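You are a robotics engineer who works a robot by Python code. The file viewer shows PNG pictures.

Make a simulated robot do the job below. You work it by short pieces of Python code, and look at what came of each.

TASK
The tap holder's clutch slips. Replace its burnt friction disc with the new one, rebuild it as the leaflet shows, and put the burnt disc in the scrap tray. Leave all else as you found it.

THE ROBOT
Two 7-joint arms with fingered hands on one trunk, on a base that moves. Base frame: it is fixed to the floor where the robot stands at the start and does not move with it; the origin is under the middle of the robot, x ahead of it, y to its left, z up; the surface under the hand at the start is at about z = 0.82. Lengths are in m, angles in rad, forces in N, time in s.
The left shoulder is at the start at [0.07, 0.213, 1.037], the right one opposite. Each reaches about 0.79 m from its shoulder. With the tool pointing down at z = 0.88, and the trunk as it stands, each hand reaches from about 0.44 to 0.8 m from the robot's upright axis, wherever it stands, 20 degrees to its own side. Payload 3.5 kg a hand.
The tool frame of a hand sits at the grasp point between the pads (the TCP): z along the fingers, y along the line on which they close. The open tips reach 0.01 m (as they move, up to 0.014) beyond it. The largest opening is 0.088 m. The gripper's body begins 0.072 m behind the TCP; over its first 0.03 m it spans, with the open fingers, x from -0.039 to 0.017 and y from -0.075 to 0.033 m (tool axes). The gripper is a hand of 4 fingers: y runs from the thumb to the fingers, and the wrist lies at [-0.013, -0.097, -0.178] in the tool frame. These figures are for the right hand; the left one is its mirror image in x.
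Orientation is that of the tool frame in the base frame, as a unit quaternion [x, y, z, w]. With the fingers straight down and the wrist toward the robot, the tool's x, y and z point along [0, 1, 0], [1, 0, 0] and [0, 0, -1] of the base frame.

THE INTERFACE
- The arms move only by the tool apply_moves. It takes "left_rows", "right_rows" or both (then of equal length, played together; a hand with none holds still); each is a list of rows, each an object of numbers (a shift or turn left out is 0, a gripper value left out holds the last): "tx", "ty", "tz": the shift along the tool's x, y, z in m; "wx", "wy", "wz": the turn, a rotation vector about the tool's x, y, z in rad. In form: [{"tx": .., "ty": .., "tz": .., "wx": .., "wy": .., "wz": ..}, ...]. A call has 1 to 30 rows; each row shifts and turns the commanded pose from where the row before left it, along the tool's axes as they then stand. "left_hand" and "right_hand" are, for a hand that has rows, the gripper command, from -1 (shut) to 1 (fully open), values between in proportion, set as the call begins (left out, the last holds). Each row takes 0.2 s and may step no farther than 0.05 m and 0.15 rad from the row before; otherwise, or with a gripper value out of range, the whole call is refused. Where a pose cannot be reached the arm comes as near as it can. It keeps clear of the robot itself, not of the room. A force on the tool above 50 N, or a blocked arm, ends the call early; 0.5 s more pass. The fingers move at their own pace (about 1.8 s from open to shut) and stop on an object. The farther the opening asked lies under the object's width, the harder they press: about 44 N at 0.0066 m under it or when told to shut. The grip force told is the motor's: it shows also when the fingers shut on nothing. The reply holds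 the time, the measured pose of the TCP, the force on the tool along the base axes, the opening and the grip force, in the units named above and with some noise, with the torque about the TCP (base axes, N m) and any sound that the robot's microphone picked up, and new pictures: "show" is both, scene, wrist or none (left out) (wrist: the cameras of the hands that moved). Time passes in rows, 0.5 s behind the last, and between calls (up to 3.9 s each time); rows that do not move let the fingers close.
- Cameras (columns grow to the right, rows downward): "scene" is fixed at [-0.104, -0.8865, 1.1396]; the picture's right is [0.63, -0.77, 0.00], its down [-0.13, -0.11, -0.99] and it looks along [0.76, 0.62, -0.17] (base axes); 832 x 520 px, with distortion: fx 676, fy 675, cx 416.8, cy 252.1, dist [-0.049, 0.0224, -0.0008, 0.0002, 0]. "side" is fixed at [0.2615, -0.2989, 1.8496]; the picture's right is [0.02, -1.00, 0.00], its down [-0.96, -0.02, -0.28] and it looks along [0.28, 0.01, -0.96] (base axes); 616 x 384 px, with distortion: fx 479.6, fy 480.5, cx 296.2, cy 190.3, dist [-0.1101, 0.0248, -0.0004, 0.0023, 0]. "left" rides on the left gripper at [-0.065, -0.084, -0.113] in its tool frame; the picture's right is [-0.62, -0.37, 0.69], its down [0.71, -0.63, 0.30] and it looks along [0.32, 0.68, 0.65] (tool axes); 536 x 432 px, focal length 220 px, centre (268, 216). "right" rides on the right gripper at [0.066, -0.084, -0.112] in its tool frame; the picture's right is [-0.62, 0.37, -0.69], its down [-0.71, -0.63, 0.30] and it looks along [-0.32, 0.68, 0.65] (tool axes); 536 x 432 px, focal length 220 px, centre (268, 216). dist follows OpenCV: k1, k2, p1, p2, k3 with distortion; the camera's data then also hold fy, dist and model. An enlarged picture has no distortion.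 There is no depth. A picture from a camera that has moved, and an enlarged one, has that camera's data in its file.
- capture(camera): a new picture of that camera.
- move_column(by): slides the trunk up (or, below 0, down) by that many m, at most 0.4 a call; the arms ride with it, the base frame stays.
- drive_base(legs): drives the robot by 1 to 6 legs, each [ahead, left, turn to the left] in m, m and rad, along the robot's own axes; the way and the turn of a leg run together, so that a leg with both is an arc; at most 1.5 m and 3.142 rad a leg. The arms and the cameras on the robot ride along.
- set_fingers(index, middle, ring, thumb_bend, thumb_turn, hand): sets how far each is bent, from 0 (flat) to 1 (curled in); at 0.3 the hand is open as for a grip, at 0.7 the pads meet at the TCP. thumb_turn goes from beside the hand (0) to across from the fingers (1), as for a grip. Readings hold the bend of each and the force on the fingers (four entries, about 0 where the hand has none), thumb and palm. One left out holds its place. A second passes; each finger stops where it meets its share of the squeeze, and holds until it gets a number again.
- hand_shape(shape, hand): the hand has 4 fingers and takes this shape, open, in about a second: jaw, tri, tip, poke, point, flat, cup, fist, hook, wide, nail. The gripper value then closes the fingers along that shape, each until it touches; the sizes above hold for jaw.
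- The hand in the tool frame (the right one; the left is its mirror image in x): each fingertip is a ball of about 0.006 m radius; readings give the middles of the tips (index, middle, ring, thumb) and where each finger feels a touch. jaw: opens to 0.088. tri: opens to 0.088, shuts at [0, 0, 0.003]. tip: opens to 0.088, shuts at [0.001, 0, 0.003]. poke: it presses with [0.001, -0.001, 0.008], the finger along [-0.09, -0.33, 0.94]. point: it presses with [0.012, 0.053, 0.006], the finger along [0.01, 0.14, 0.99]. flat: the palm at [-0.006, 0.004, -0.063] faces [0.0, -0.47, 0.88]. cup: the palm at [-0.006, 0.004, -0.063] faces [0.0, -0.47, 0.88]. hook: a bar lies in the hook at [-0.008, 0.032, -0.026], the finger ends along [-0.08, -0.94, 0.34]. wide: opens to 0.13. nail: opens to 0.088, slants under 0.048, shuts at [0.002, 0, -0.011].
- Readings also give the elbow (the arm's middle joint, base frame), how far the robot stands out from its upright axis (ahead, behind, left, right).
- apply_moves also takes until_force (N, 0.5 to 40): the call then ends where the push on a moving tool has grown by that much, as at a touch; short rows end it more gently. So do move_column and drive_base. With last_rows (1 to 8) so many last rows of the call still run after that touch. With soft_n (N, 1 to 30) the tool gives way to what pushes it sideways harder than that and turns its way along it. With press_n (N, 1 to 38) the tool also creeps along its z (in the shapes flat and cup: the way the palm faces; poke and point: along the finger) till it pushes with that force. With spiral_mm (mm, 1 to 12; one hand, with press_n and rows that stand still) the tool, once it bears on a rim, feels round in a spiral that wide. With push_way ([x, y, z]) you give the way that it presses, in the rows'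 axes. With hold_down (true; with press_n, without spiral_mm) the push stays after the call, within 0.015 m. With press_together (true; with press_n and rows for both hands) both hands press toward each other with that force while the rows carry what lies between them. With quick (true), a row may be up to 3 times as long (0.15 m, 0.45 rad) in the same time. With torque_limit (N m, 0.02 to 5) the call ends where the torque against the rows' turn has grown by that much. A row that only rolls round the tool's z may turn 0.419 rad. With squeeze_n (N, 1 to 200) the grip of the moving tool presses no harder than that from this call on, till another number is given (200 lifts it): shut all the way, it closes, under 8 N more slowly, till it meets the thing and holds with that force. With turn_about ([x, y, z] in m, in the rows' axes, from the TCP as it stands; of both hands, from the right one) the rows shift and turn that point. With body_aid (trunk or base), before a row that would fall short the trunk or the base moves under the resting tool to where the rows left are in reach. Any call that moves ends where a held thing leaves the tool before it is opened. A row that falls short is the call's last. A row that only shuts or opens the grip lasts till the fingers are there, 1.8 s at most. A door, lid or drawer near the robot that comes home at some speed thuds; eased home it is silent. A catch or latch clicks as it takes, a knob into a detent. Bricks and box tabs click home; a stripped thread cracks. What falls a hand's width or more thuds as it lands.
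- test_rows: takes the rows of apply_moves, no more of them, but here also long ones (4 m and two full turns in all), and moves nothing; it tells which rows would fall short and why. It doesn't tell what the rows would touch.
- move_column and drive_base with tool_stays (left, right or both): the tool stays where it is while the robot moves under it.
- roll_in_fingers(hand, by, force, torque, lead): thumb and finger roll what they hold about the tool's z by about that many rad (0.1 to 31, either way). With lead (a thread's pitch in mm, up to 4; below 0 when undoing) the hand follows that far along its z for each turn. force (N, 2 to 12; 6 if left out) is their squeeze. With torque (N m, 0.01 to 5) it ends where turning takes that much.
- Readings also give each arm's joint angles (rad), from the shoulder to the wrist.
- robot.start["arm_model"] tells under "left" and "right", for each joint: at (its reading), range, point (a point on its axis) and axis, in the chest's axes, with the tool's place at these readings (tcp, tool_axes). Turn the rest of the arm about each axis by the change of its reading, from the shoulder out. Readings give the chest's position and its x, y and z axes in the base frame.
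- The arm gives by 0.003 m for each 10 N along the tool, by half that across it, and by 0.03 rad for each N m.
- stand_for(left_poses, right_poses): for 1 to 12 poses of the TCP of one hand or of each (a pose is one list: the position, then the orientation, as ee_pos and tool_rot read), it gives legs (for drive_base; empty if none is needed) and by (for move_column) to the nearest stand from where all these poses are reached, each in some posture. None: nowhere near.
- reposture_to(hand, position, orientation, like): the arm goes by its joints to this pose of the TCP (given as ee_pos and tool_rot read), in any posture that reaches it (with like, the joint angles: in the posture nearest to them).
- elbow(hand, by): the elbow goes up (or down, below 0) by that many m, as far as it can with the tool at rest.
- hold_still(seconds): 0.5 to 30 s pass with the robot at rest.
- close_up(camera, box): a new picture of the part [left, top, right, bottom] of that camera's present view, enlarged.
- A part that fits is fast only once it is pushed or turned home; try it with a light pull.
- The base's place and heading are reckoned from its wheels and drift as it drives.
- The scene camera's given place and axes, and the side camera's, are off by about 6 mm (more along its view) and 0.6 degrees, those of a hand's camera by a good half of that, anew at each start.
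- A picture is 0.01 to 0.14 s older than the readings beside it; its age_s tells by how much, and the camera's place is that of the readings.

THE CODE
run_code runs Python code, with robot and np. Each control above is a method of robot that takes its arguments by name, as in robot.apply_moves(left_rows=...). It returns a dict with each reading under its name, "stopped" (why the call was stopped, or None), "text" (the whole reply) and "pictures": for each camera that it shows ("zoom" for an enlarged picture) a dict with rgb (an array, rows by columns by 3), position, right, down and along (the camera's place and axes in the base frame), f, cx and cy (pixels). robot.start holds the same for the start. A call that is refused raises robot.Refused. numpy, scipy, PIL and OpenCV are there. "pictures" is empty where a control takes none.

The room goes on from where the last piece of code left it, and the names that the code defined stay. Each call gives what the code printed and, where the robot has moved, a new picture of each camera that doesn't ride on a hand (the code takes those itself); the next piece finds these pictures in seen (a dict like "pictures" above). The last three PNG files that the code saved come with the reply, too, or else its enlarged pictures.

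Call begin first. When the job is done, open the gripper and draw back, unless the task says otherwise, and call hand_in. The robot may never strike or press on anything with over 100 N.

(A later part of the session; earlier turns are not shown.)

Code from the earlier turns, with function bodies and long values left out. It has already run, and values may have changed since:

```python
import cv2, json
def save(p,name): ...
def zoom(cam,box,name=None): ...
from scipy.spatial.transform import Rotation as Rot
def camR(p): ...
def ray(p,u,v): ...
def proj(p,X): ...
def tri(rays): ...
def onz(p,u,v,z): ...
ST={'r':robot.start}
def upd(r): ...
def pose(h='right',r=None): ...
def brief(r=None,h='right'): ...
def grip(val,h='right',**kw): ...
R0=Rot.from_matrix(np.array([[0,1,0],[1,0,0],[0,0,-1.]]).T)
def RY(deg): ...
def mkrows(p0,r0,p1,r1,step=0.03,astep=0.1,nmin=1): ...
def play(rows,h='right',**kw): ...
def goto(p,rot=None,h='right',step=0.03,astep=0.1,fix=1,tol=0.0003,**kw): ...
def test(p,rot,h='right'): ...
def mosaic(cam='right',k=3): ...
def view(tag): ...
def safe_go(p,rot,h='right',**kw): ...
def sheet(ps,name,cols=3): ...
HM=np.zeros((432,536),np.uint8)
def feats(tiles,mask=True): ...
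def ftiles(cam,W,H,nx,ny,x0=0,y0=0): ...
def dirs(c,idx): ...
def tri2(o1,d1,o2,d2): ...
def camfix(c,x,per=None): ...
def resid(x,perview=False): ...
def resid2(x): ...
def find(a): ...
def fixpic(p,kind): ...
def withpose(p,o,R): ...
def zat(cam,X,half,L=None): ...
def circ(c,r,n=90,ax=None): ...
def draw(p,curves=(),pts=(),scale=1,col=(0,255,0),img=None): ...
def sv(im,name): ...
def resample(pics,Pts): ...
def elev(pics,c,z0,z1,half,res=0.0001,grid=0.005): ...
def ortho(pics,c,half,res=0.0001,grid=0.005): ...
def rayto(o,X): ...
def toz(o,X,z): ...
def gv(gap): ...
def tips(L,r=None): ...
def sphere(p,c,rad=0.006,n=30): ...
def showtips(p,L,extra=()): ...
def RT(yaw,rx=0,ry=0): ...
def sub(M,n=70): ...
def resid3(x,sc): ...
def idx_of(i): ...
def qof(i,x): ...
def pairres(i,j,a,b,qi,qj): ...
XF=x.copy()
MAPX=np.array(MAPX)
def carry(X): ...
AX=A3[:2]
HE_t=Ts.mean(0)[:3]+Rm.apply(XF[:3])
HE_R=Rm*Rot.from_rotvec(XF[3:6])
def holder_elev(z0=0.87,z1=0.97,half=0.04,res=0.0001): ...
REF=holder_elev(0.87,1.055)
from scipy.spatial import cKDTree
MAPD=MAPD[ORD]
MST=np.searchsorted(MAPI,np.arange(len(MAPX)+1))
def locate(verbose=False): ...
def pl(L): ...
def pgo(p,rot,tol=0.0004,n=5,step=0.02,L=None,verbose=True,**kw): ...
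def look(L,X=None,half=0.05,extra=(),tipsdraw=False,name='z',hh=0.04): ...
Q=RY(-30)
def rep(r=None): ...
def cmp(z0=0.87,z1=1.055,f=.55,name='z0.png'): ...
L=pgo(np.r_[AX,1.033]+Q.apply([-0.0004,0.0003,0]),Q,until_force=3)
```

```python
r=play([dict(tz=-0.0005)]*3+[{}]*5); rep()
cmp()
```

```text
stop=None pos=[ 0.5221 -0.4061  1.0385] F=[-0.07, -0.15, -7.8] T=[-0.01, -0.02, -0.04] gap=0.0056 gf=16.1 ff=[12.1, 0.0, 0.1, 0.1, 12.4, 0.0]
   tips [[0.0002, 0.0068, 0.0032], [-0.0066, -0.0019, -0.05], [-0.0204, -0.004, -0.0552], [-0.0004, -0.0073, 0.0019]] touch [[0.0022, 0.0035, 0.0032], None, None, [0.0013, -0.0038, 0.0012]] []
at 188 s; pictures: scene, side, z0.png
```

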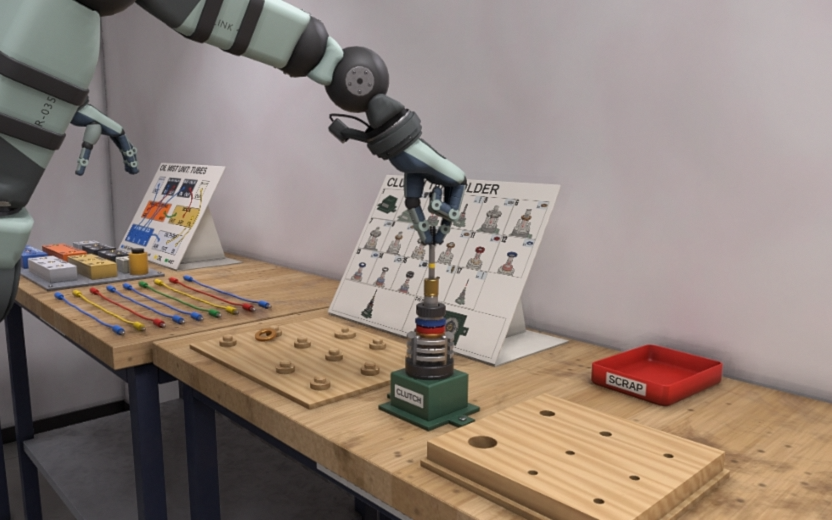

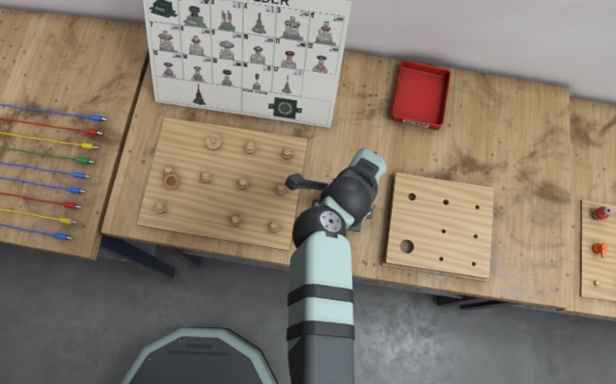

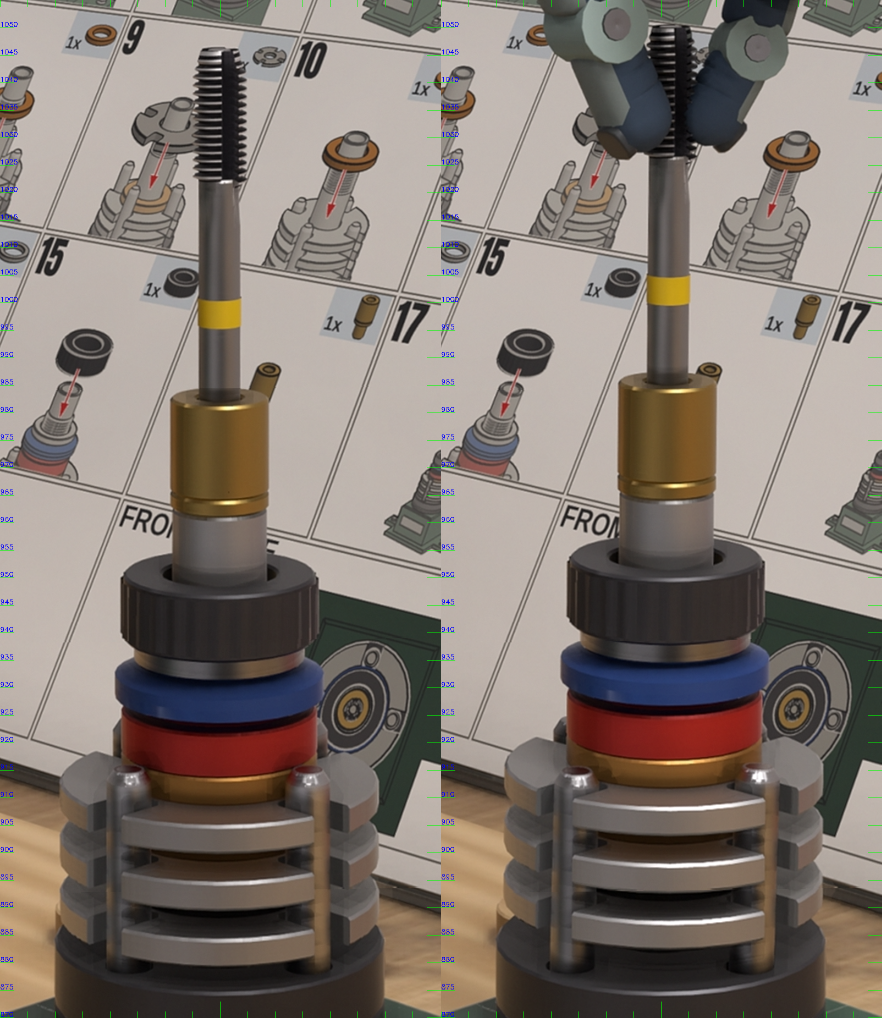

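```python
for i in range(8):
    r=play([dict(tz=0.0005)]*2+[{}]*3); rep()
    if r['right_mean force'][2]>0.5: break
grip(gv(0.03))
L=pgo([*AX,1.08],Q,tol=0.002)
cmp()
```

```text
stop=None pos=[ 0.5219 -0.4046  1.0365] F=[-0.11, 0.06, -7.86] T=[-0.03, -0.02, 0.02] gap=0.0055 gf=16.4 ff=[12.2, 0.1, 0.0, 0.1, 12.4, 0.0]
   tips [[0.0002, 0.0068, 0.0032], [-0.0066, -0.0019, -0.05], [-0.0204, -0.004, -0.0552], [-0.0004, -0.0073, 0.0019]] touch [[0.0026, 0.0045, 0.0025], None, None, [0.0017, -0.0037, 0.0022]] []
  stop=None pos=[ 0.5211 -0.4046  1.0354] F=[0.03, -0.04, -7.54] T=[0.02, -0.01, 0.01] gap=0.0055 gf=15.9 ff=[12.2, 0.0, 0.0, 0.0, 12.4, 0.0]
   tips [[0.0002, 0.0068, 0.0032], [-0.0066, -0.0019, -0.05], [-0.0204, -0.004, -0.0552], [-0.0004, -0.0073, 0.0019]] touch [[0.0021, 0.0032, 0.0027], None, None, [0.0012, -0.0039, 0.0027]] []
  stop=None pos=[ 0.5212 -0.4051  1.0352] F=[-0.05, -0.13, -6.96] T=[0.0, -0.02, -0.02] gap=0.0056 gf=16.1 ff=[12.3, 0.0, 0.0, 0.0, 12.6, 0.0]
   tips [[0.0002, 0.0068, 0.0032], [-0.0066, -0.0019, -0.05], [-0.0204, -0.004, -0.0552], [-0.0004, -0.0073, 0.0019]] touch [[0.0021, 0.004, 0.0029], None, None, [0.0004, -0.0046, 0.0026]] []
  stop=None pos=[ 0.5207 -0.4048  1.0351] F=[-0.41, -0.18, -6.46] T=[-0.02, 0.02, 0.02] gap=0.0056 gf=15.8 ff=[12.3, 0.0, 0.0, 0.0, 12.7, 0.0]
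   tips [[0.0002, 0.0068, 0.0032], [-0.0066, -0.0019, -0.05], [-0.0204, -0.004, -0.0552], [-0.0004, -0.0073, 0.0019]] touch [[0.0022, 0.0036, 0.0031], None, None, [0.0012, -0.0046, 0.0027]] []
  stop=None pos=[ 0.5211 -0.4063  1.0347] F=[-0.45, -0.01, -4.29] T=[0.0, -0.02, 0.0] gap=0.0056 gf=16.1 ff=[12.7, 0.1, 0.0, 0.0, 13.1, 0.1]
   tips [[0.0002, 0.0068, 0.0032], [-0.0066, -0.0019, -0.05], [-0.0204, -0.004, -0.0552], [-0.0004, -0.0073, 0.0019]] touch [[0.0021, 0.0039, 0.0031], None, None, [0.0011, -0.0038, 0.0019]] []
  stop=None pos=[ 0.5215 -0.4038  1.0348] F=[-0.34, -0.19, -1.69] T=[-0.01, -0.02, -0.03] gap=0.0051 gf=6.9 ff=[5.2, 0.0, 0.0, 0.0, 5.9, 0.1]
   tips [[0.0005, 0.0074, 0.0037], [-0.0066, -0.0019, -0.05], [-0.0204, -0.004, -0.0552], [-0.0004, -0.0073, 0.0019]] touch [[0.0023, 0.0052, 0.0033], None, None, [0.0006, -0.0036, 0.0024]] []
  stop=None pos=[ 0.5213 -0.4047  1.0345] F=[-1.1, 0.13, 0.83] T=[-0.04, 0.0, 0.03] gap=0.0059 gf=7.8 ff=[5.6, 0.1, 0.0, 0.0, 6.4, 0.0]
   tips [[0.0005, 0.0074, 0.0037], [-0.0066, -0.0019, -0.05], [-0.0204, -0.004, -0.0552], [-0.0004, -0.0073, 0.0019]] touch [[0.0023, 0.0044, 0.0034], None, None, [0.0011, -0.0036, 0.002]] []
  loc n 1290 tcp [ 0.5219 -0.4022  1.0789] rot [  0.     0.01 -30.  ] read [0.5227, -0.4019, 1.0792] F [0.3, 0.8, -0.5]
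at 199 s; pictures: scene, side, z0.png
```

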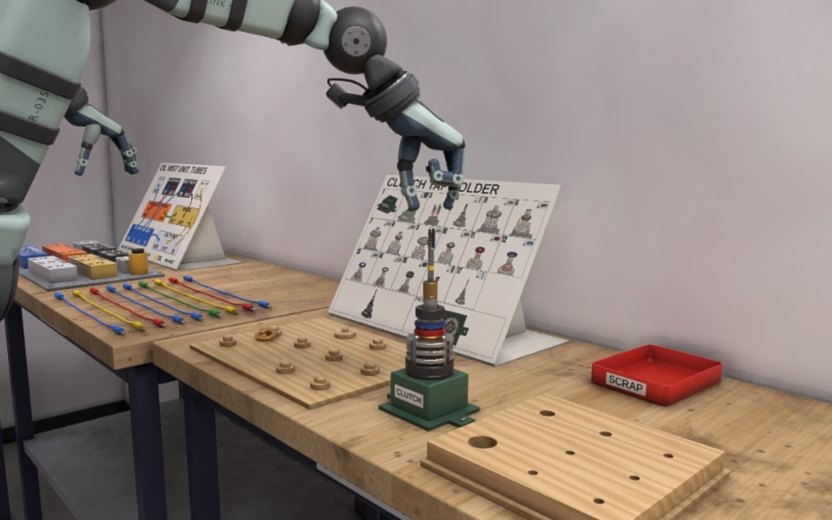

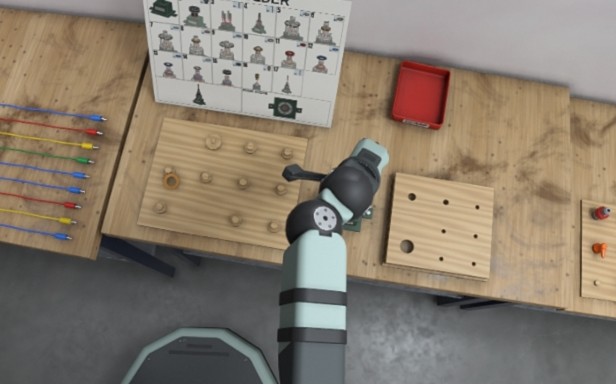

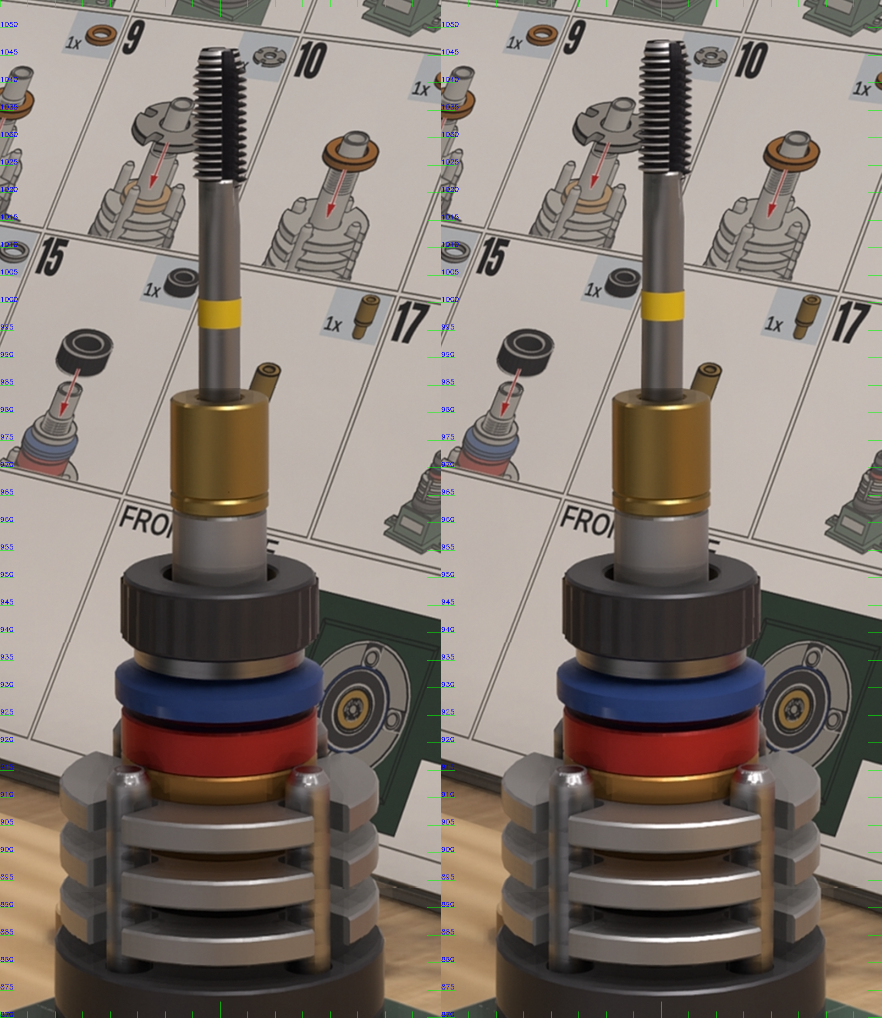

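```python
def RL(az,tilt=0):
    """left hand level, fingers toward azimuth az (deg), index on top; tilt>0 points the fingers down"""
    z=np.array([np.cos(np.radians(az)),np.sin(np.radians(az)),0]); x=np.array([0,0,-1.]); y=np.cross(z,x)
    return Rot.from_matrix(np.array([x,y,z]).T)*Rot.from_euler('y',tilt,degrees=True)
print(RL(-90,10).apply([0,0,1]))
Q=RY(10)
safe_go([*AX,1.09],Q,fix=0)
for az in (-75,-90,-105):
    for t in (0,15):
        print(az,t,test([0.52,-0.10,1.02],RL(az,t),'left').split('\n')[0])
        print('   ',test([*AX,0.972],RL(az,t),'left').split('\n')[0])
def quat(r): return [float(v) for v in r.as_quat()]
print(robot.stand_for(left_poses=[[*map(float,AX),0.972]+quat(RL(-90))],right_poses=[[*map(float,AX),1.04]+quat(Q)])['text'])
```

```text
[ 0.     -0.9848 -0.1736]
-75 0 every row is in reach
    left hand would fall short: row 15 (row 15: joint 2 at its end (1 is at the shoulder); short by 0.032 m and 0.07 rad; no clear posture reaches the last pose from here; it does with the base 0.0 m ahead and -0.1 to the left; with body_aid the robot looks for a place from which the rows are in reach)
-75 15 every row is in reach
    left hand would fall short: row 14, 15 (row 14: the arm would meet the robot's body; short by 0.023 m and 0.052 rad; no clear posture reaches the last pose from here; it does with the base 0.0 m ahead and -0.1 to the left; with body_aid the robot looks for a place from which the rows are in reach)
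-90 0 every row is in reach
    left hand would fall short: row 15 (row 15: joint 2 at its end (1 is at the shoulder); short by 0.016 m and 0.035 rad; no clear posture reaches the last pose from here; it does with the base 0.0 m ahead and -0.1 to the left; with body_aid the robot looks for a place from which the rows are in reach)
-90 15 every row is in reach
    left hand would fall short: row 15 (row 15: joint 2 at its end (1 is at the shoulder); short by 0.019 m and 0.035 rad; no clear posture reaches the last pose from here; it does with the base 0.0 m ahead and -0.1 to the left; with body_aid the robot looks for a place from which the rows are in reach)
-105 0 every row is in reach
    left hand would fall short: row 15 (row 15: joint 2 at its end (1 is at the shoulder); short by 0.016 m and 0.035 rad; no clear posture reaches the last pose from here; it does with the base 0.1 m ahead and 0.0 to the left; with body_aid the robot looks for a place from which the rows are in reach)
-105 15 every row is in reach
    left hand would fall short: row 15 (row 15: joint 2 at its end (1 is at the shoulder); short by 0.019 m and 0.035 rad; no clear posture reaches the last pose from here; it does with the base 0.1 m ahead and 0.0 to the left; with body_aid the robot looks for a place from which the rows are in reach)
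legs: [[0.075, -0.075, 0.0]]
by: 0.0
at 201 s; pictures: scene, side
```

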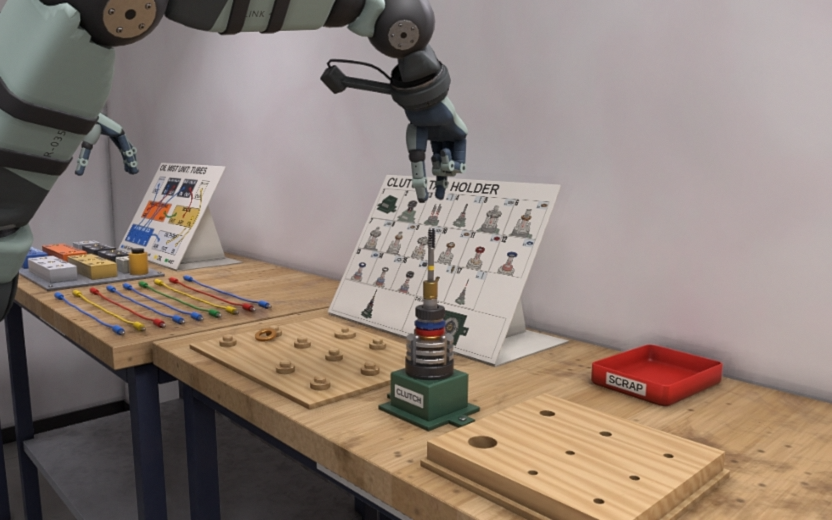

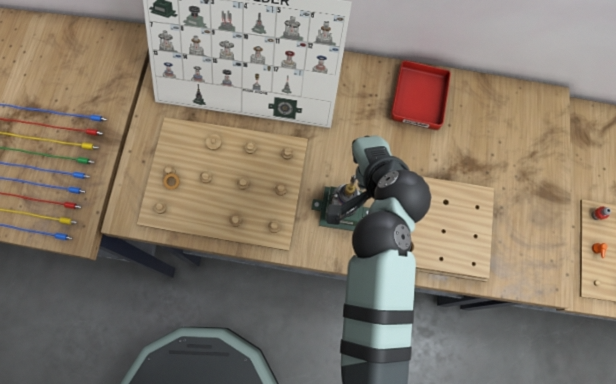

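```python
OFF=[np.zeros(3),Rot.identity()]   # map = OFF_R*reading + OFF_t
HE={'right':(HE_t,HE_R)}
CORR={'right':XF[:6].copy(),'left':np.zeros(6)}
def guess(p,h):
    q=CORR[h]; R=camR(p); o=np.array(p['position'])+R@q[:3]; R=R@Rot.from_rotvec(q[3:]).as_matrix()
    return OFF[1].apply(o)+OFF[0],OFF[1].as_matrix()@R
BOX={'right':([0,0,179,144],[179,0,357,144],[0,144,179,288],[179,144,357,288],[0,288,179,432],[179,288,357,432]),
     'left':([357,0,536,144],[179,0,357,144],[357,144,536,288],[179,144,357,288],[357,288,536,432],[179,288,357,432])}
def locate(verbose=False,h='right',wide=1):
    global HM
    tiles=[zoom(h,b) for b in BOX[h]]
    hm=HM
    if h=='left': HM=hm[:,::-1]
    try: xy,d=feats(tiles)
    finally: HM=hm
    o0,Rc=guess(tiles[0],h)
    c=(MAPX-o0)@Rc; pr=c[:,:2]/c[:,2:]
    T=cKDTree(xy); A=[];B=[]
    vis=np.where((c[:,2]>0.05)&(abs(pr[:,0])<1.25)&(abs(pr[:,1])<1))[0]
    nb=T.query_ball_point(pr[vis],0.014*wide)
    for k,n in zip(vis,nb):
        if not n: continue
        m=(MAPD[MST[k]:MST[k+1]]@d[n].T).max(0); j=m.argmax()
        if m[j]>(0.93 if wide==1 else 0.95): A.append(k);B.append(n[j])
    A=np.array(A,int);B=np.array(B,int)
    def f(q):
        c=(MAPX[A]-o0-q[:3])@(Rot.from_rotvec(q[3:]).as_matrix()@Rc)
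        return ((c[:,:2]/c[:,2:]-xy[B])*660).ravel()
    q=np.zeros(6); n=0
    if len(A)>=8:
        for sc in ((20,12,8,5,4) if wide>1 else ())+(3,2,1,0.6,0.5,0.5,0.5):
            e=f(q); J=np.array([(f(q+1e-6*np.eye(6)[k])-e)/1e-6 for k in range(6)]).T
            w=np.repeat(1/(1+(e.reshape(-1,2)**2).sum(1)/sc**2),2)/0.5**2
            Pm=np.diag(1/(np.array([.0006]*3+[.001]*3)*wide**2)**2)
            q=q-np.linalg.solve(J.T@(J*w[:,None])+Pm,J.T@(w*e)+Pm@q)
        n=int((np.linalg.norm(f(q).reshape(-1,2),axis=1)<1).sum())
    o=o0+q[:3]; R=Rot.from_rotvec(q[3:])*Rot.from_matrix(Rc)
    L=dict(o=o,R=R.as_matrix(),n=n,q=q,pic=tiles[0],h=h)
    if h in HE:
        L['r']=R*HE[h][1].inv(); L['p']=o-L['r'].apply(HE[h][0])
        if verbose: pl(L)
    return L
def pl(L):
    h=L.get('h','right'); print('  loc n',L['n'],'tcp',L['p'],'rot',np.degrees((L['r']*R0.inv()).as_euler('xyz')).round(2),'read',pose(h)[0],'F',ST['r'].get(h+'_mean force',ST['r'][h+'_ft_force']))
def pose(h='right',r=None):
    r=r or ST['r']; return OFF[1].apply(np.array(r[h+'_ee_pos'],float))+OFF[0],OFF[1]*Rot.from_quat(r[h+'_tool_rot'])
def reoff(n=4):
    ts=[];ys=[]
    for i in range(n):
        play([dict(tz=-0.004 if i%2==0 else 0.004),{}])
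        L=locate(wide=5); o0,Rc=guess(L['pic'],'right')
        yaw=Rot.from_matrix(L['R']@Rc.T).as_rotvec()[2]; ys.append(yaw); ts.append((L['o'],o0))
    dR=Rot.from_rotvec([0,0,np.mean(ys)]); dt=np.mean([a-dR.apply(b) for a,b in ts],0); dt[2]=0
    OFF[0]=dR.apply(OFF[0])+dt; OFF[1]=dR*OFF[1]; print('OFF',OFF[0],OFF[1].as_rotvec(),L['n'])
goto([*AX,1.10],Q,fix=0)
r=upd(robot.drive_base(legs=[[0.01,-0.08,0]])); print(r['stopped'],r['robot x, y, heading'])
reoff(); L=locate(True)
for az in (-90,-105):
    print('   ',test([*AX,0.972],RL(az,0),'left').split('\n')[0])
    print('   ',test([*AX,0.945],RL(az,0),'left').split('\n')[0])
```

```text
None [0.0091, -0.0805, 0.0]
OFF [0.0002 0.0001 0.    ] [0.     0.     0.0001] 1249
  loc n 1251 tcp [ 0.5305 -0.4785  1.1002] rot [-0.24  0.17  9.8 ] read [ 0.5299 -0.4793  1.0994] F [-0.1, -1.1, -0.3]
    every row is in reach
    every row is in reach
    every row is in reach
    every row is in reach
at 205 s; pictures: scene, side, 870_zoom.png, 871_zoom.png, 872_zoom.png
```

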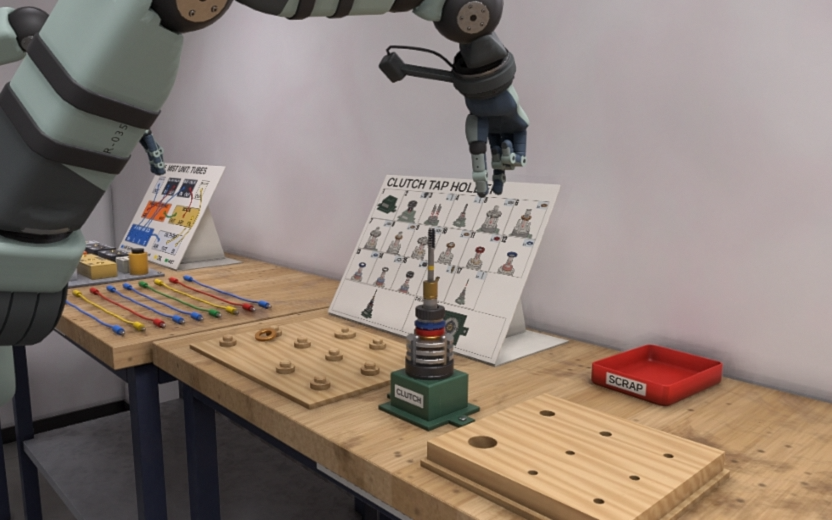

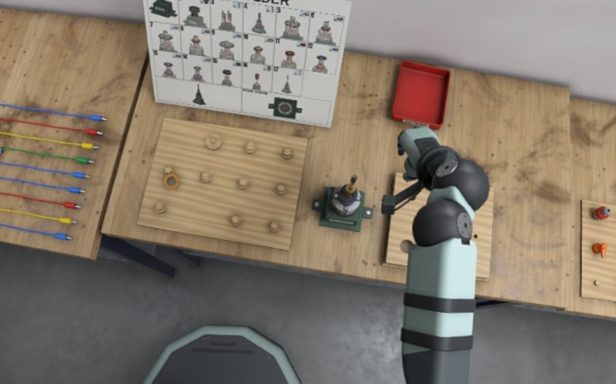

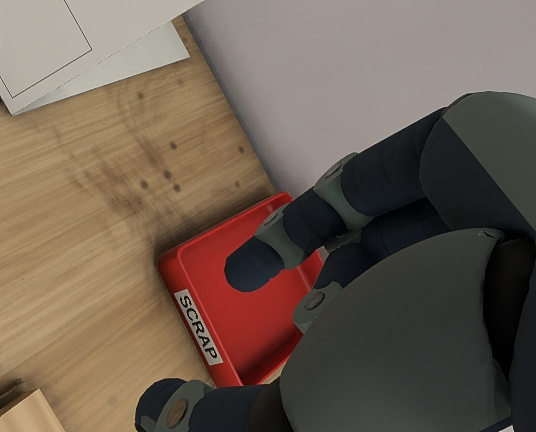

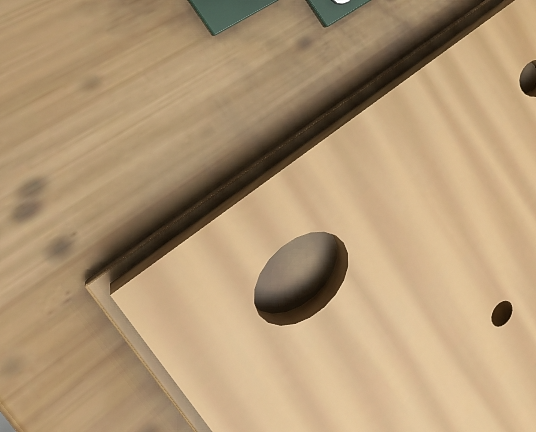

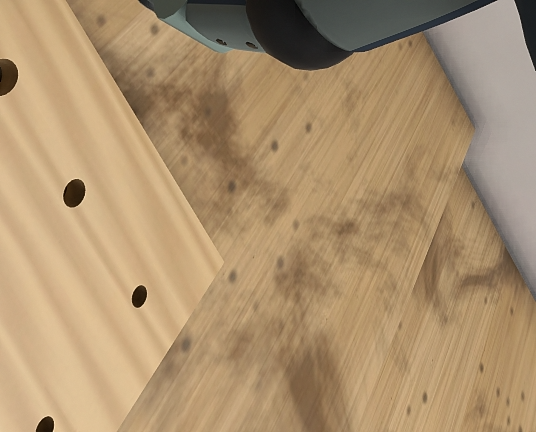

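```python
upd(robot.hand_shape(shape='tip',hand='left')); grip(gv(0.05),'left')
QS=[];TL=[]
def calL():
    r=upd(robot.hold_still(seconds=0.5)); L=locate(h='left',wide=5); p,rr=pose('left')
    t=np.r_[rr.inv().apply(L['o']-p),(rr.inv()*Rot.from_matrix(L['R'])).as_rotvec()]
    print(L['n'],p,t)
    if L['n']>60:
        TL.append(t); pic=L['pic']; Rn=OFF[1].as_matrix()@camR(pic); on=OFF[1].apply(np.array(pic['position']))+OFF[0]
        QS.append(np.r_[Rn.T@(L['o']-on),Rot.from_matrix(Rn.T@L['R']).as_rotvec()])
for p,q in [([0.49,0.05,1.08],RY(-10)),([0.50,-0.05,1.05],RL(-90,60)),([0.51,-0.15,1.02],RL(-90,30)),([0.52,-0.25,1.0],RL(-90,10)),([0.521,-0.33,0.973],RL(-90,0))]:
    if not safe_go(p,q,'left',fix=0): break
    calL()
print(np.array(QS)*1000)
save(robot.capture(camera='left')['pictures']['left'],'z0.png')
```

```text
535 [0.4882 0.0491 1.0805] [-0.0637 -0.0802 -0.1129 -0.7864 -0.7652 -2.2386]
840 [ 0.5033 -0.0512  1.0509] [-0.0633 -0.081  -0.1132 -0.7872 -0.764  -2.2369]
627 [ 0.5092 -0.147   1.0178] [-0.0655 -0.0808 -0.1127 -0.7909 -0.7598 -2.2377]
293 [ 0.5189 -0.2514  1.0015] [-0.0641 -0.0804 -0.1142 -0.7861 -0.7639 -2.2404]
130 [ 0.5212 -0.3286  0.9725] [-0.0638 -0.0798 -0.1134 -0.7885 -0.7629 -2.2383]
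[[-4.5205 -0.5522  3.2555 -0.7088 -1.3186  2.6062]
 [-2.8658 -1.9993  3.4521  1.4001 -1.8875  3.4573]
 [-3.1745 -1.9714  1.6421  0.795  -1.3625  2.6091]
 [-3.4437 -1.9148  2.0715  1.1176 -2.944   2.2463]
 [-4.2622 -2.1413  3.439   2.5817 -0.502   3.0596]]
at 218 s; pictures: scene, side, z0.png
```

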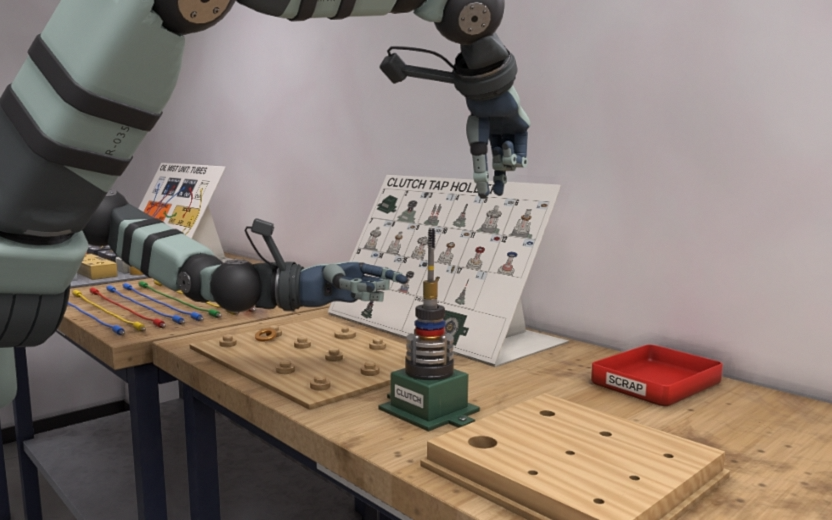

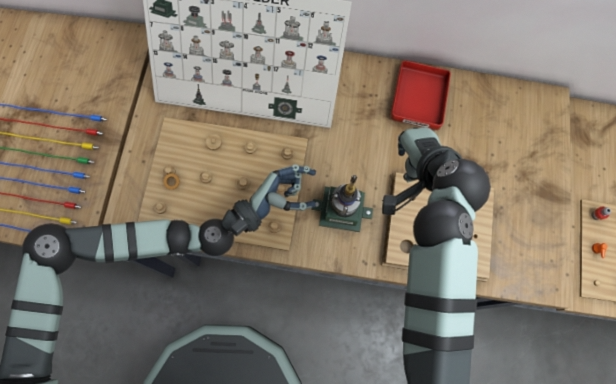

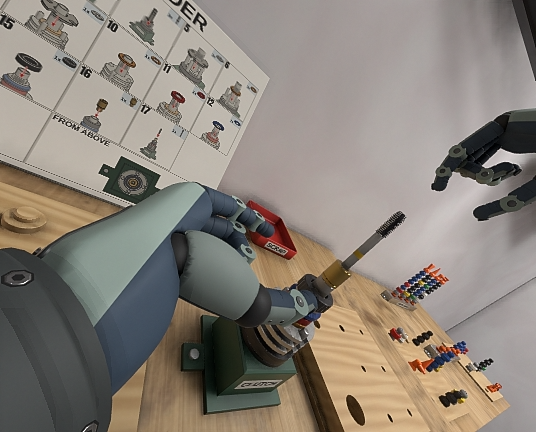

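```python
CORR['left']=np.mean(QS,0); t=np.mean(TL,0); HE['left']=(t[:3],Rot.from_rotvec(t[3:]))
def pgo(p,rot,tol=0.0004,n=5,step=0.02,L=None,verbose=True,h='right',**kw):
    p=np.array(p,float); L=L or locate(h=h)
    for i in range(n):
        e=p-L['p']; a=(L['r'].inv()*rot).magnitude()
        if np.linalg.norm(e[:2])<tol and abs(e[2])<tol*1.2 and a<0.005: break
        g=1 if np.linalg.norm(e)>0.002 else 0.8
        r=play(mkrows(L['p'],L['r'],L['p']+g*e,rot,step,0.1)+[{}],h,**kw)
        L=locate(h=h)
        if r['stopped']: break
    if verbose: pl(L)
    return L
QL=RL(-90,0)
grip(gv(0.04),'left')
LL=pgo([AX[0],AX[1]+0.002,0.9735],QL,h='left',until_force=3)
sheet([zat('scene',[*AX,0.97],0.07),zat('side',[*AX,0.97],0.07),zat('left',[*AX,0.97],0.05,LL)],'z0.png',2)
print(ST['r']['left_fingertips'])
```

```text
loc n 52 tcp [ 0.5207 -0.4006  0.9734] rot [-89.86   0.1    0.03] read [ 0.5209 -0.4014  0.972 ] F [-0.1, 0.3, 0.3]
[[0.0, 0.0259, 0.0038], [0.0082, -0.0032, -0.0404], [0.0212, -0.0053, -0.0475], [0.0001, -0.0266, 0.0018]]
at 225 s; pictures: scene, side, z0.png
```

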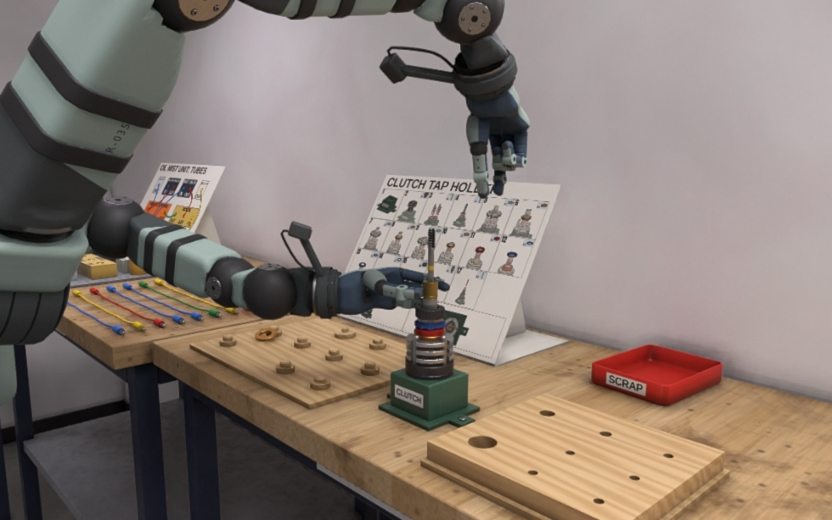

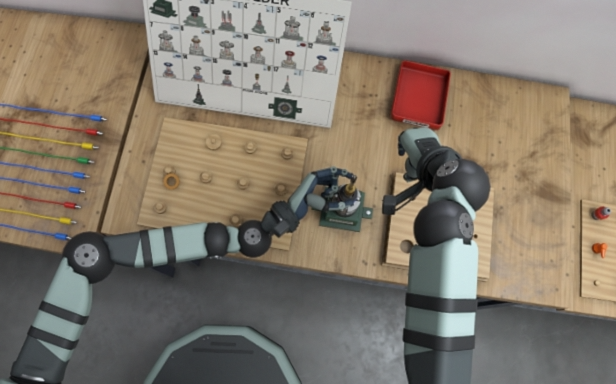

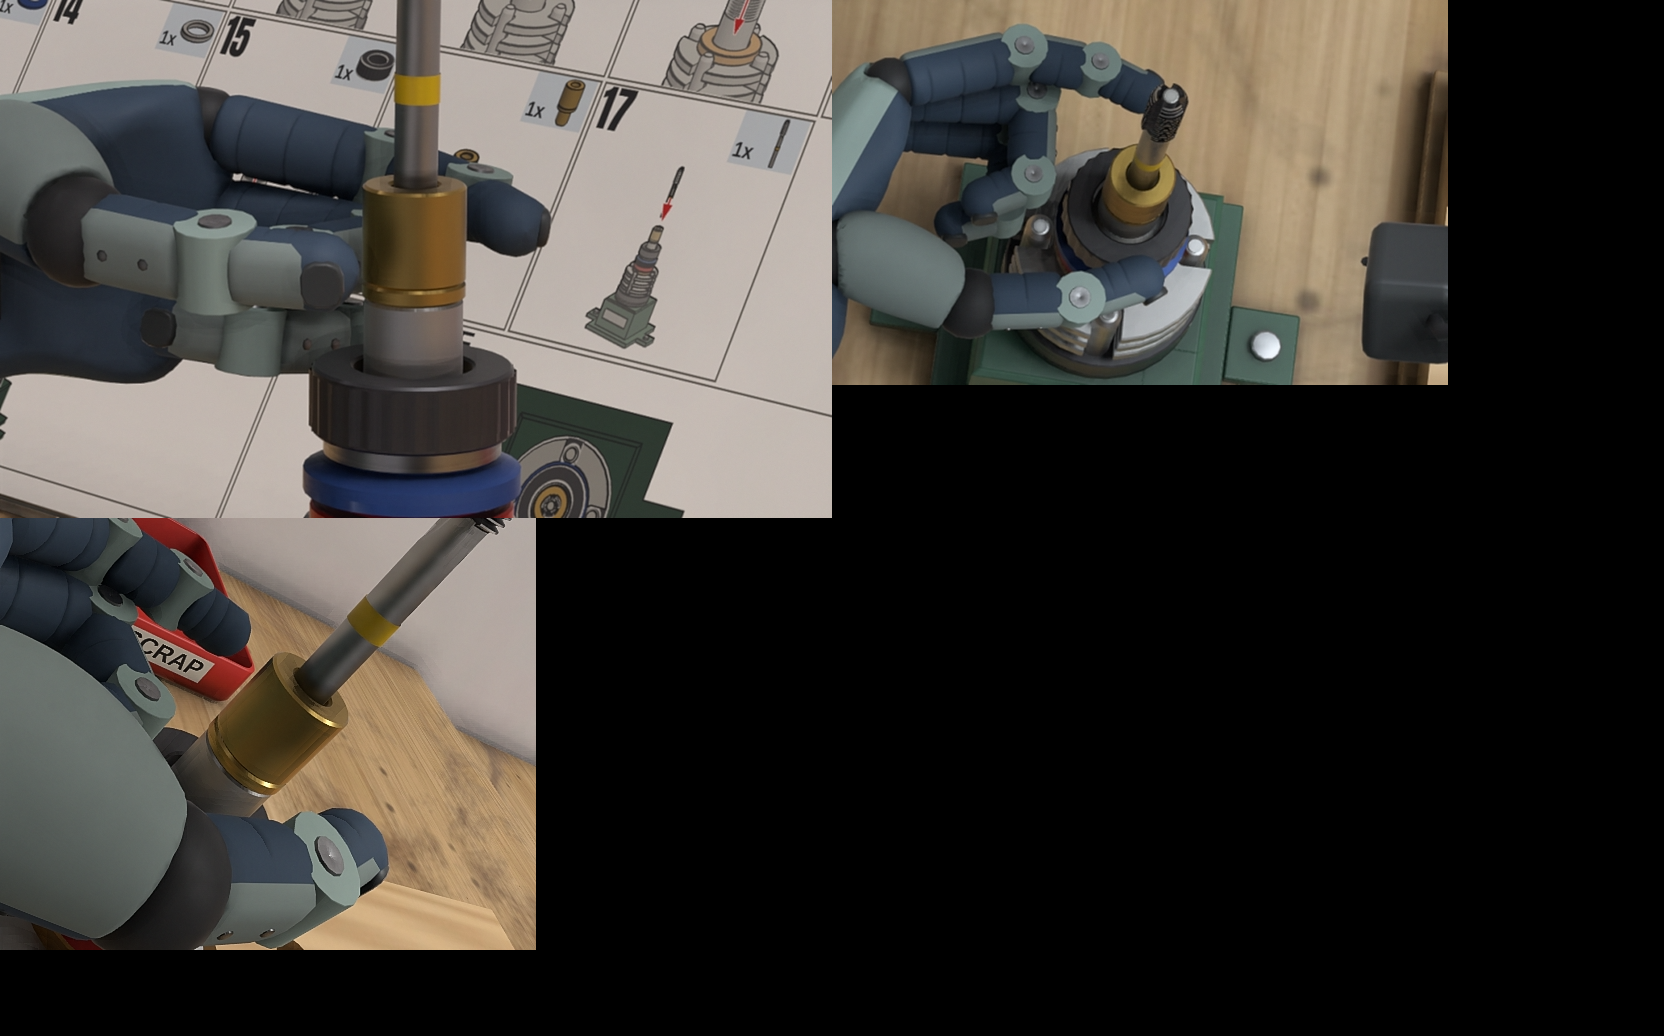

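```python
def rep(h='right',r=None):
    r=r or ST['r']
    print(f"  {h[0]} stop={r['stopped']} pos={pose(h,r)[0]} F={r.get(h+'_mean force',r[h+'_ft_force'])} T={r[h+'_ft_torque']} gap={r[h+'_finger_gap']} gf={r[h+'_gripper_force']} ff={r[h+'_finger forces']}")
    ex=[l for l in r['text'].split('\n') if not l.startswith(('left_','right_','time','trunk','robot x','stands','chest'))]
    print('     touch',r.get(h+'_touch'),ex)
grip(-1,'left',squeeze_n=20); upd(robot.hold_still(seconds=1.0)); rep('left')
Q=RY(5)
safe_go([*AX,1.08],Q,fix=0)
L=pgo(np.r_[AX,1.065],Q,tol=0.001)
a=zat('scene',[*AX,1.02],0.08); b=zat('right',[*AX,1.035],0.03,L); ex=[circ([*AX,z],0.0048,30) for z in (1.0238,1.045)]
sheet([draw(a,ex),draw(b,ex,scale=1.2)],'z0.png',2)
```

```text
l stop=None pos=[ 0.52   -0.4016  0.973 ] F=[-1.37, -0.97, 1.04] T=[-0.01, -0.03, 0.0] gap=0.0113 gf=19.8 ff=[18.0, 0.1, 0.0, 0.0, 19.1, 0.1]
     touch [[-0.0004, 0.0095, 0.0032], None, None, [0.0004, -0.0082, 0.003]] []
  loc n 1246 tcp [ 0.5212 -0.4028  1.0656] rot [ 0.07 -0.03  4.9 ] read [ 0.5221 -0.4025  1.0659] F [0.5, -0.4, 0.1]
at 231 s; pictures: scene, side, z0.png
```

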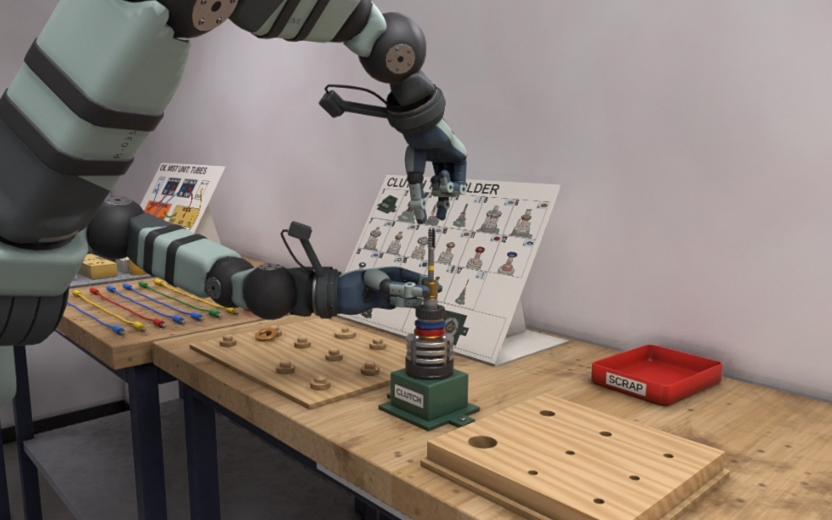

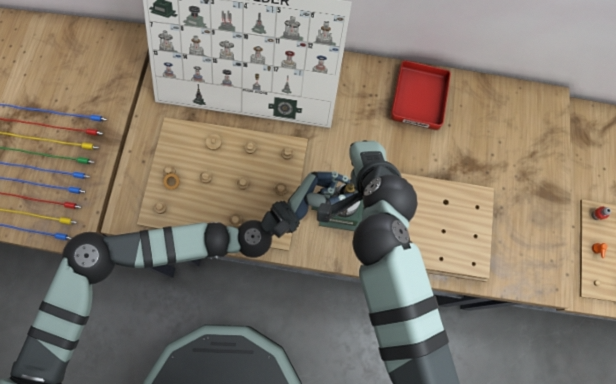

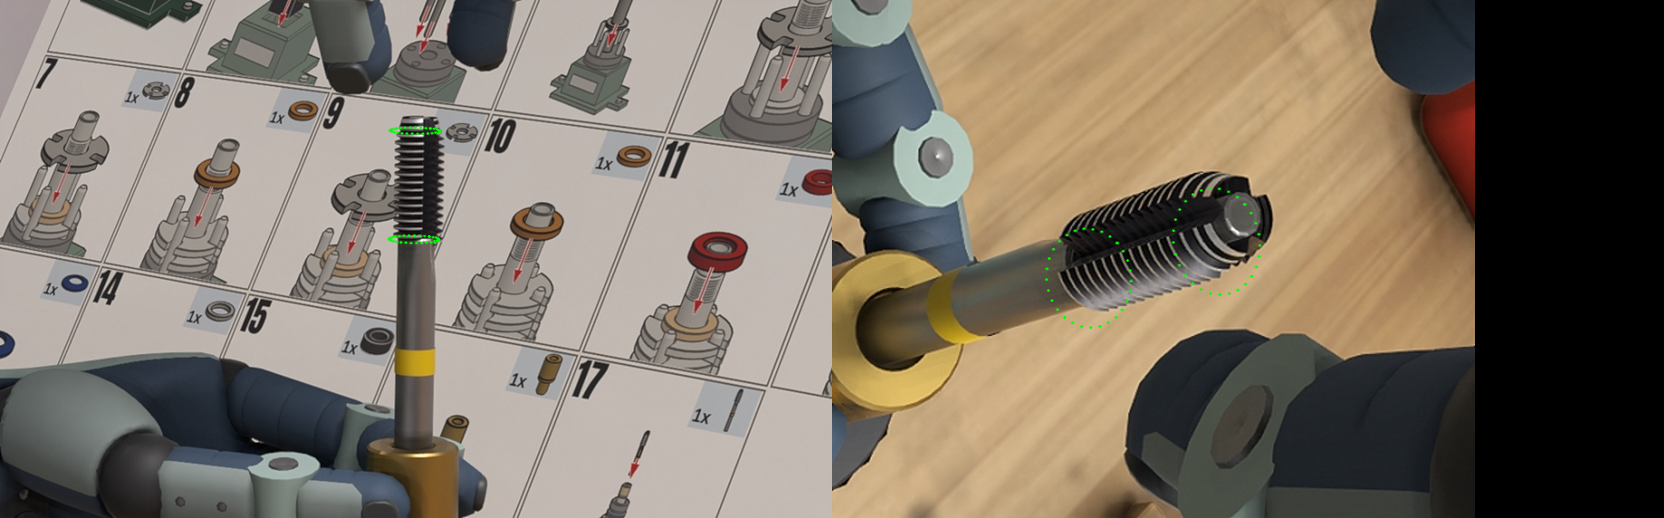

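```python
tapc=np.r_[AX+[0.0021,0.0006],1.035]
L=pgo(tapc+Q.apply([-0.0009,0,0]),Q,L=L,until_force=3)
r=grip(-1,squeeze_n=28); r=upd(robot.hold_still(seconds=1.0)); rep(); rep('left')
for i in range(7):
    r=play([dict(tz=-0.001)]*2+[{}]*2); rep(); print('     left F',r['left_ft_force'])
    if r['stopped'] or r['right_ft_force'][2]<-18: break
cmp()
```

```text
loc n 1109 tcp [ 0.5236 -0.4028  1.0353] rot [-0.16 -0.16  4.91] read [ 0.5231 -0.4021  1.0364] F [0.4, 0.7, -0.9]
  r stop=None pos=[ 0.5232 -0.4029  1.0349] F=[-0.17, 0.3, -0.32] T=[0.0, -0.01, 0.0] gap=0.0024 gf=27.9 ff=[26.4, 0.0, 0.0, 0.0, 26.6, 0.0]
     touch [[0.0009, 0.003, 0.0033], None, None, [0.0004, -0.0059, 0.0021]] []
  l stop=None pos=[ 0.5196 -0.4017  0.9742] F=[-0.29, -0.67, 1.36] T=[-0.03, -0.01, -0.04] gap=0.0113 gf=19.9 ff=[18.2, 0.0, 0.0, 0.1, 18.3, 0.0]
     touch [[0.0001, 0.0095, 0.0036], None, None, [-0.0003, -0.0079, 0.0024]] []
  r stop=None pos=[ 0.5231 -0.4026  1.0352] F=[0.36, 0.03, -2.58] T=[0.02, -0.03, 0.0] gap=0.0024 gf=28.0 ff=[26.3, 0.0, 0.1, 0.0, 26.1, 0.0]
     touch [[0.0005, 0.0033, 0.003], None, None, [0.0001, -0.0063, 0.0017]] ["right joints allow a turn about the tool's z of: [1.92, -2.094]"]
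     left F [-0.8, -0.4, 1.8]
  r stop=None pos=[ 0.525  -0.4031  1.037 ] F=[0.35, 0.09, -6.21] T=[0.02, -0.03, 0.02] gap=0.0022 gf=27.8 ff=[25.8, 0.0, 0.0, 0.0, 25.7, 0.1]
     touch [[0.0011, 0.0032, 0.003], None, None, [0.0003, -0.0058, 0.0014]] ["right joints allow a turn about the tool's z of: [1.92, -2.094]"]
     left F [-0.3, -0.2, 1.4]
  r stop=None pos=[ 0.5231 -0.4027  1.0426] F=[-0.45, -0.43, -3.47] T=[0.0, 0.01, 0.03] gap=0.0025 gf=27.7 ff=[27.2, 0.1, 0.0, 0.0, 27.2, 0.0]
     touch [[0.0006, 0.0032, 0.0023], None, None, [-0.0002, -0.0068, 0.0018]] ["right joints allow a turn about the tool's z of: [1.92, -2.094]"]
     left F [-0.2, -0.8, 1.4]
  r stop=None pos=[ 0.5236 -0.4036  1.0434] F=[0.15, 0.38, -3.18] T=[0.0, -0.03, 0.03] gap=0.0025 gf=27.5 ff=[27.2, 0.0, 0.0, 0.0, 27.1, 0.0]
     touch [[0.0009, 0.0023, 0.0034], None, None, [0.0014, -0.0067, 0.0026]] ["right joints allow a turn about the tool's z of: [1.92, -2.094]"]
     left F [-0.4, -1.2, 2.7]
  r stop=None pos=[ 0.5231 -0.4024  1.046 ] F=[-0.12, -0.22, -0.23] T=[-0.01, 0.02, -0.02] gap=0.0025 gf=28.1 ff=[27.6, 0.1, 0.1, 0.0, 27.6, 0.1]
     touch [[0.0011, 0.0034, 0.0031], None, None, [0.001, -0.0059, 0.0025]] ["right joints allow a turn about the tool's z of: [1.92, -1.92]", 'heard: pop']
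     left F [-0.2, -0.8, 2.0]
  r stop=None pos=[ 0.5222 -0.4028  1.0472] F=[-0.1, -0.25, -0.52] T=[-0.02, 0.01, -0.03] gap=0.0025 gf=28.3 ff=[27.6, 0.0, 0.1, 0.1, 27.5, 0.0]
     touch [[0.0017, 0.0034, 0.0024], None, None, [0.0015, -0.0058, 0.002]] ["right joints allow a turn about the tool's z of: [1.92, -1.92]"]
     left F [-1.5, -0.1, 2.3]
  r stop=None pos=[ 0.5235 -0.4028  1.0499] F=[-0.01, -0.16, -0.32] T=[-0.01, 0.0, 0.03] gap=0.0025 gf=28.1 ff=[27.6, 0.1, 0.1, 0.0, 27.5, 0.1]
     touch [[0.0009, 0.0025, 0.0035], None, None, [0.0014, -0.0058, 0.0025]] ["right joints allow a turn about the tool's z of: [1.92, -1.92]"]
     left F [-0.8, -1.4, 2.1]
at 244 s; pictures: scene, side, z0.png
```

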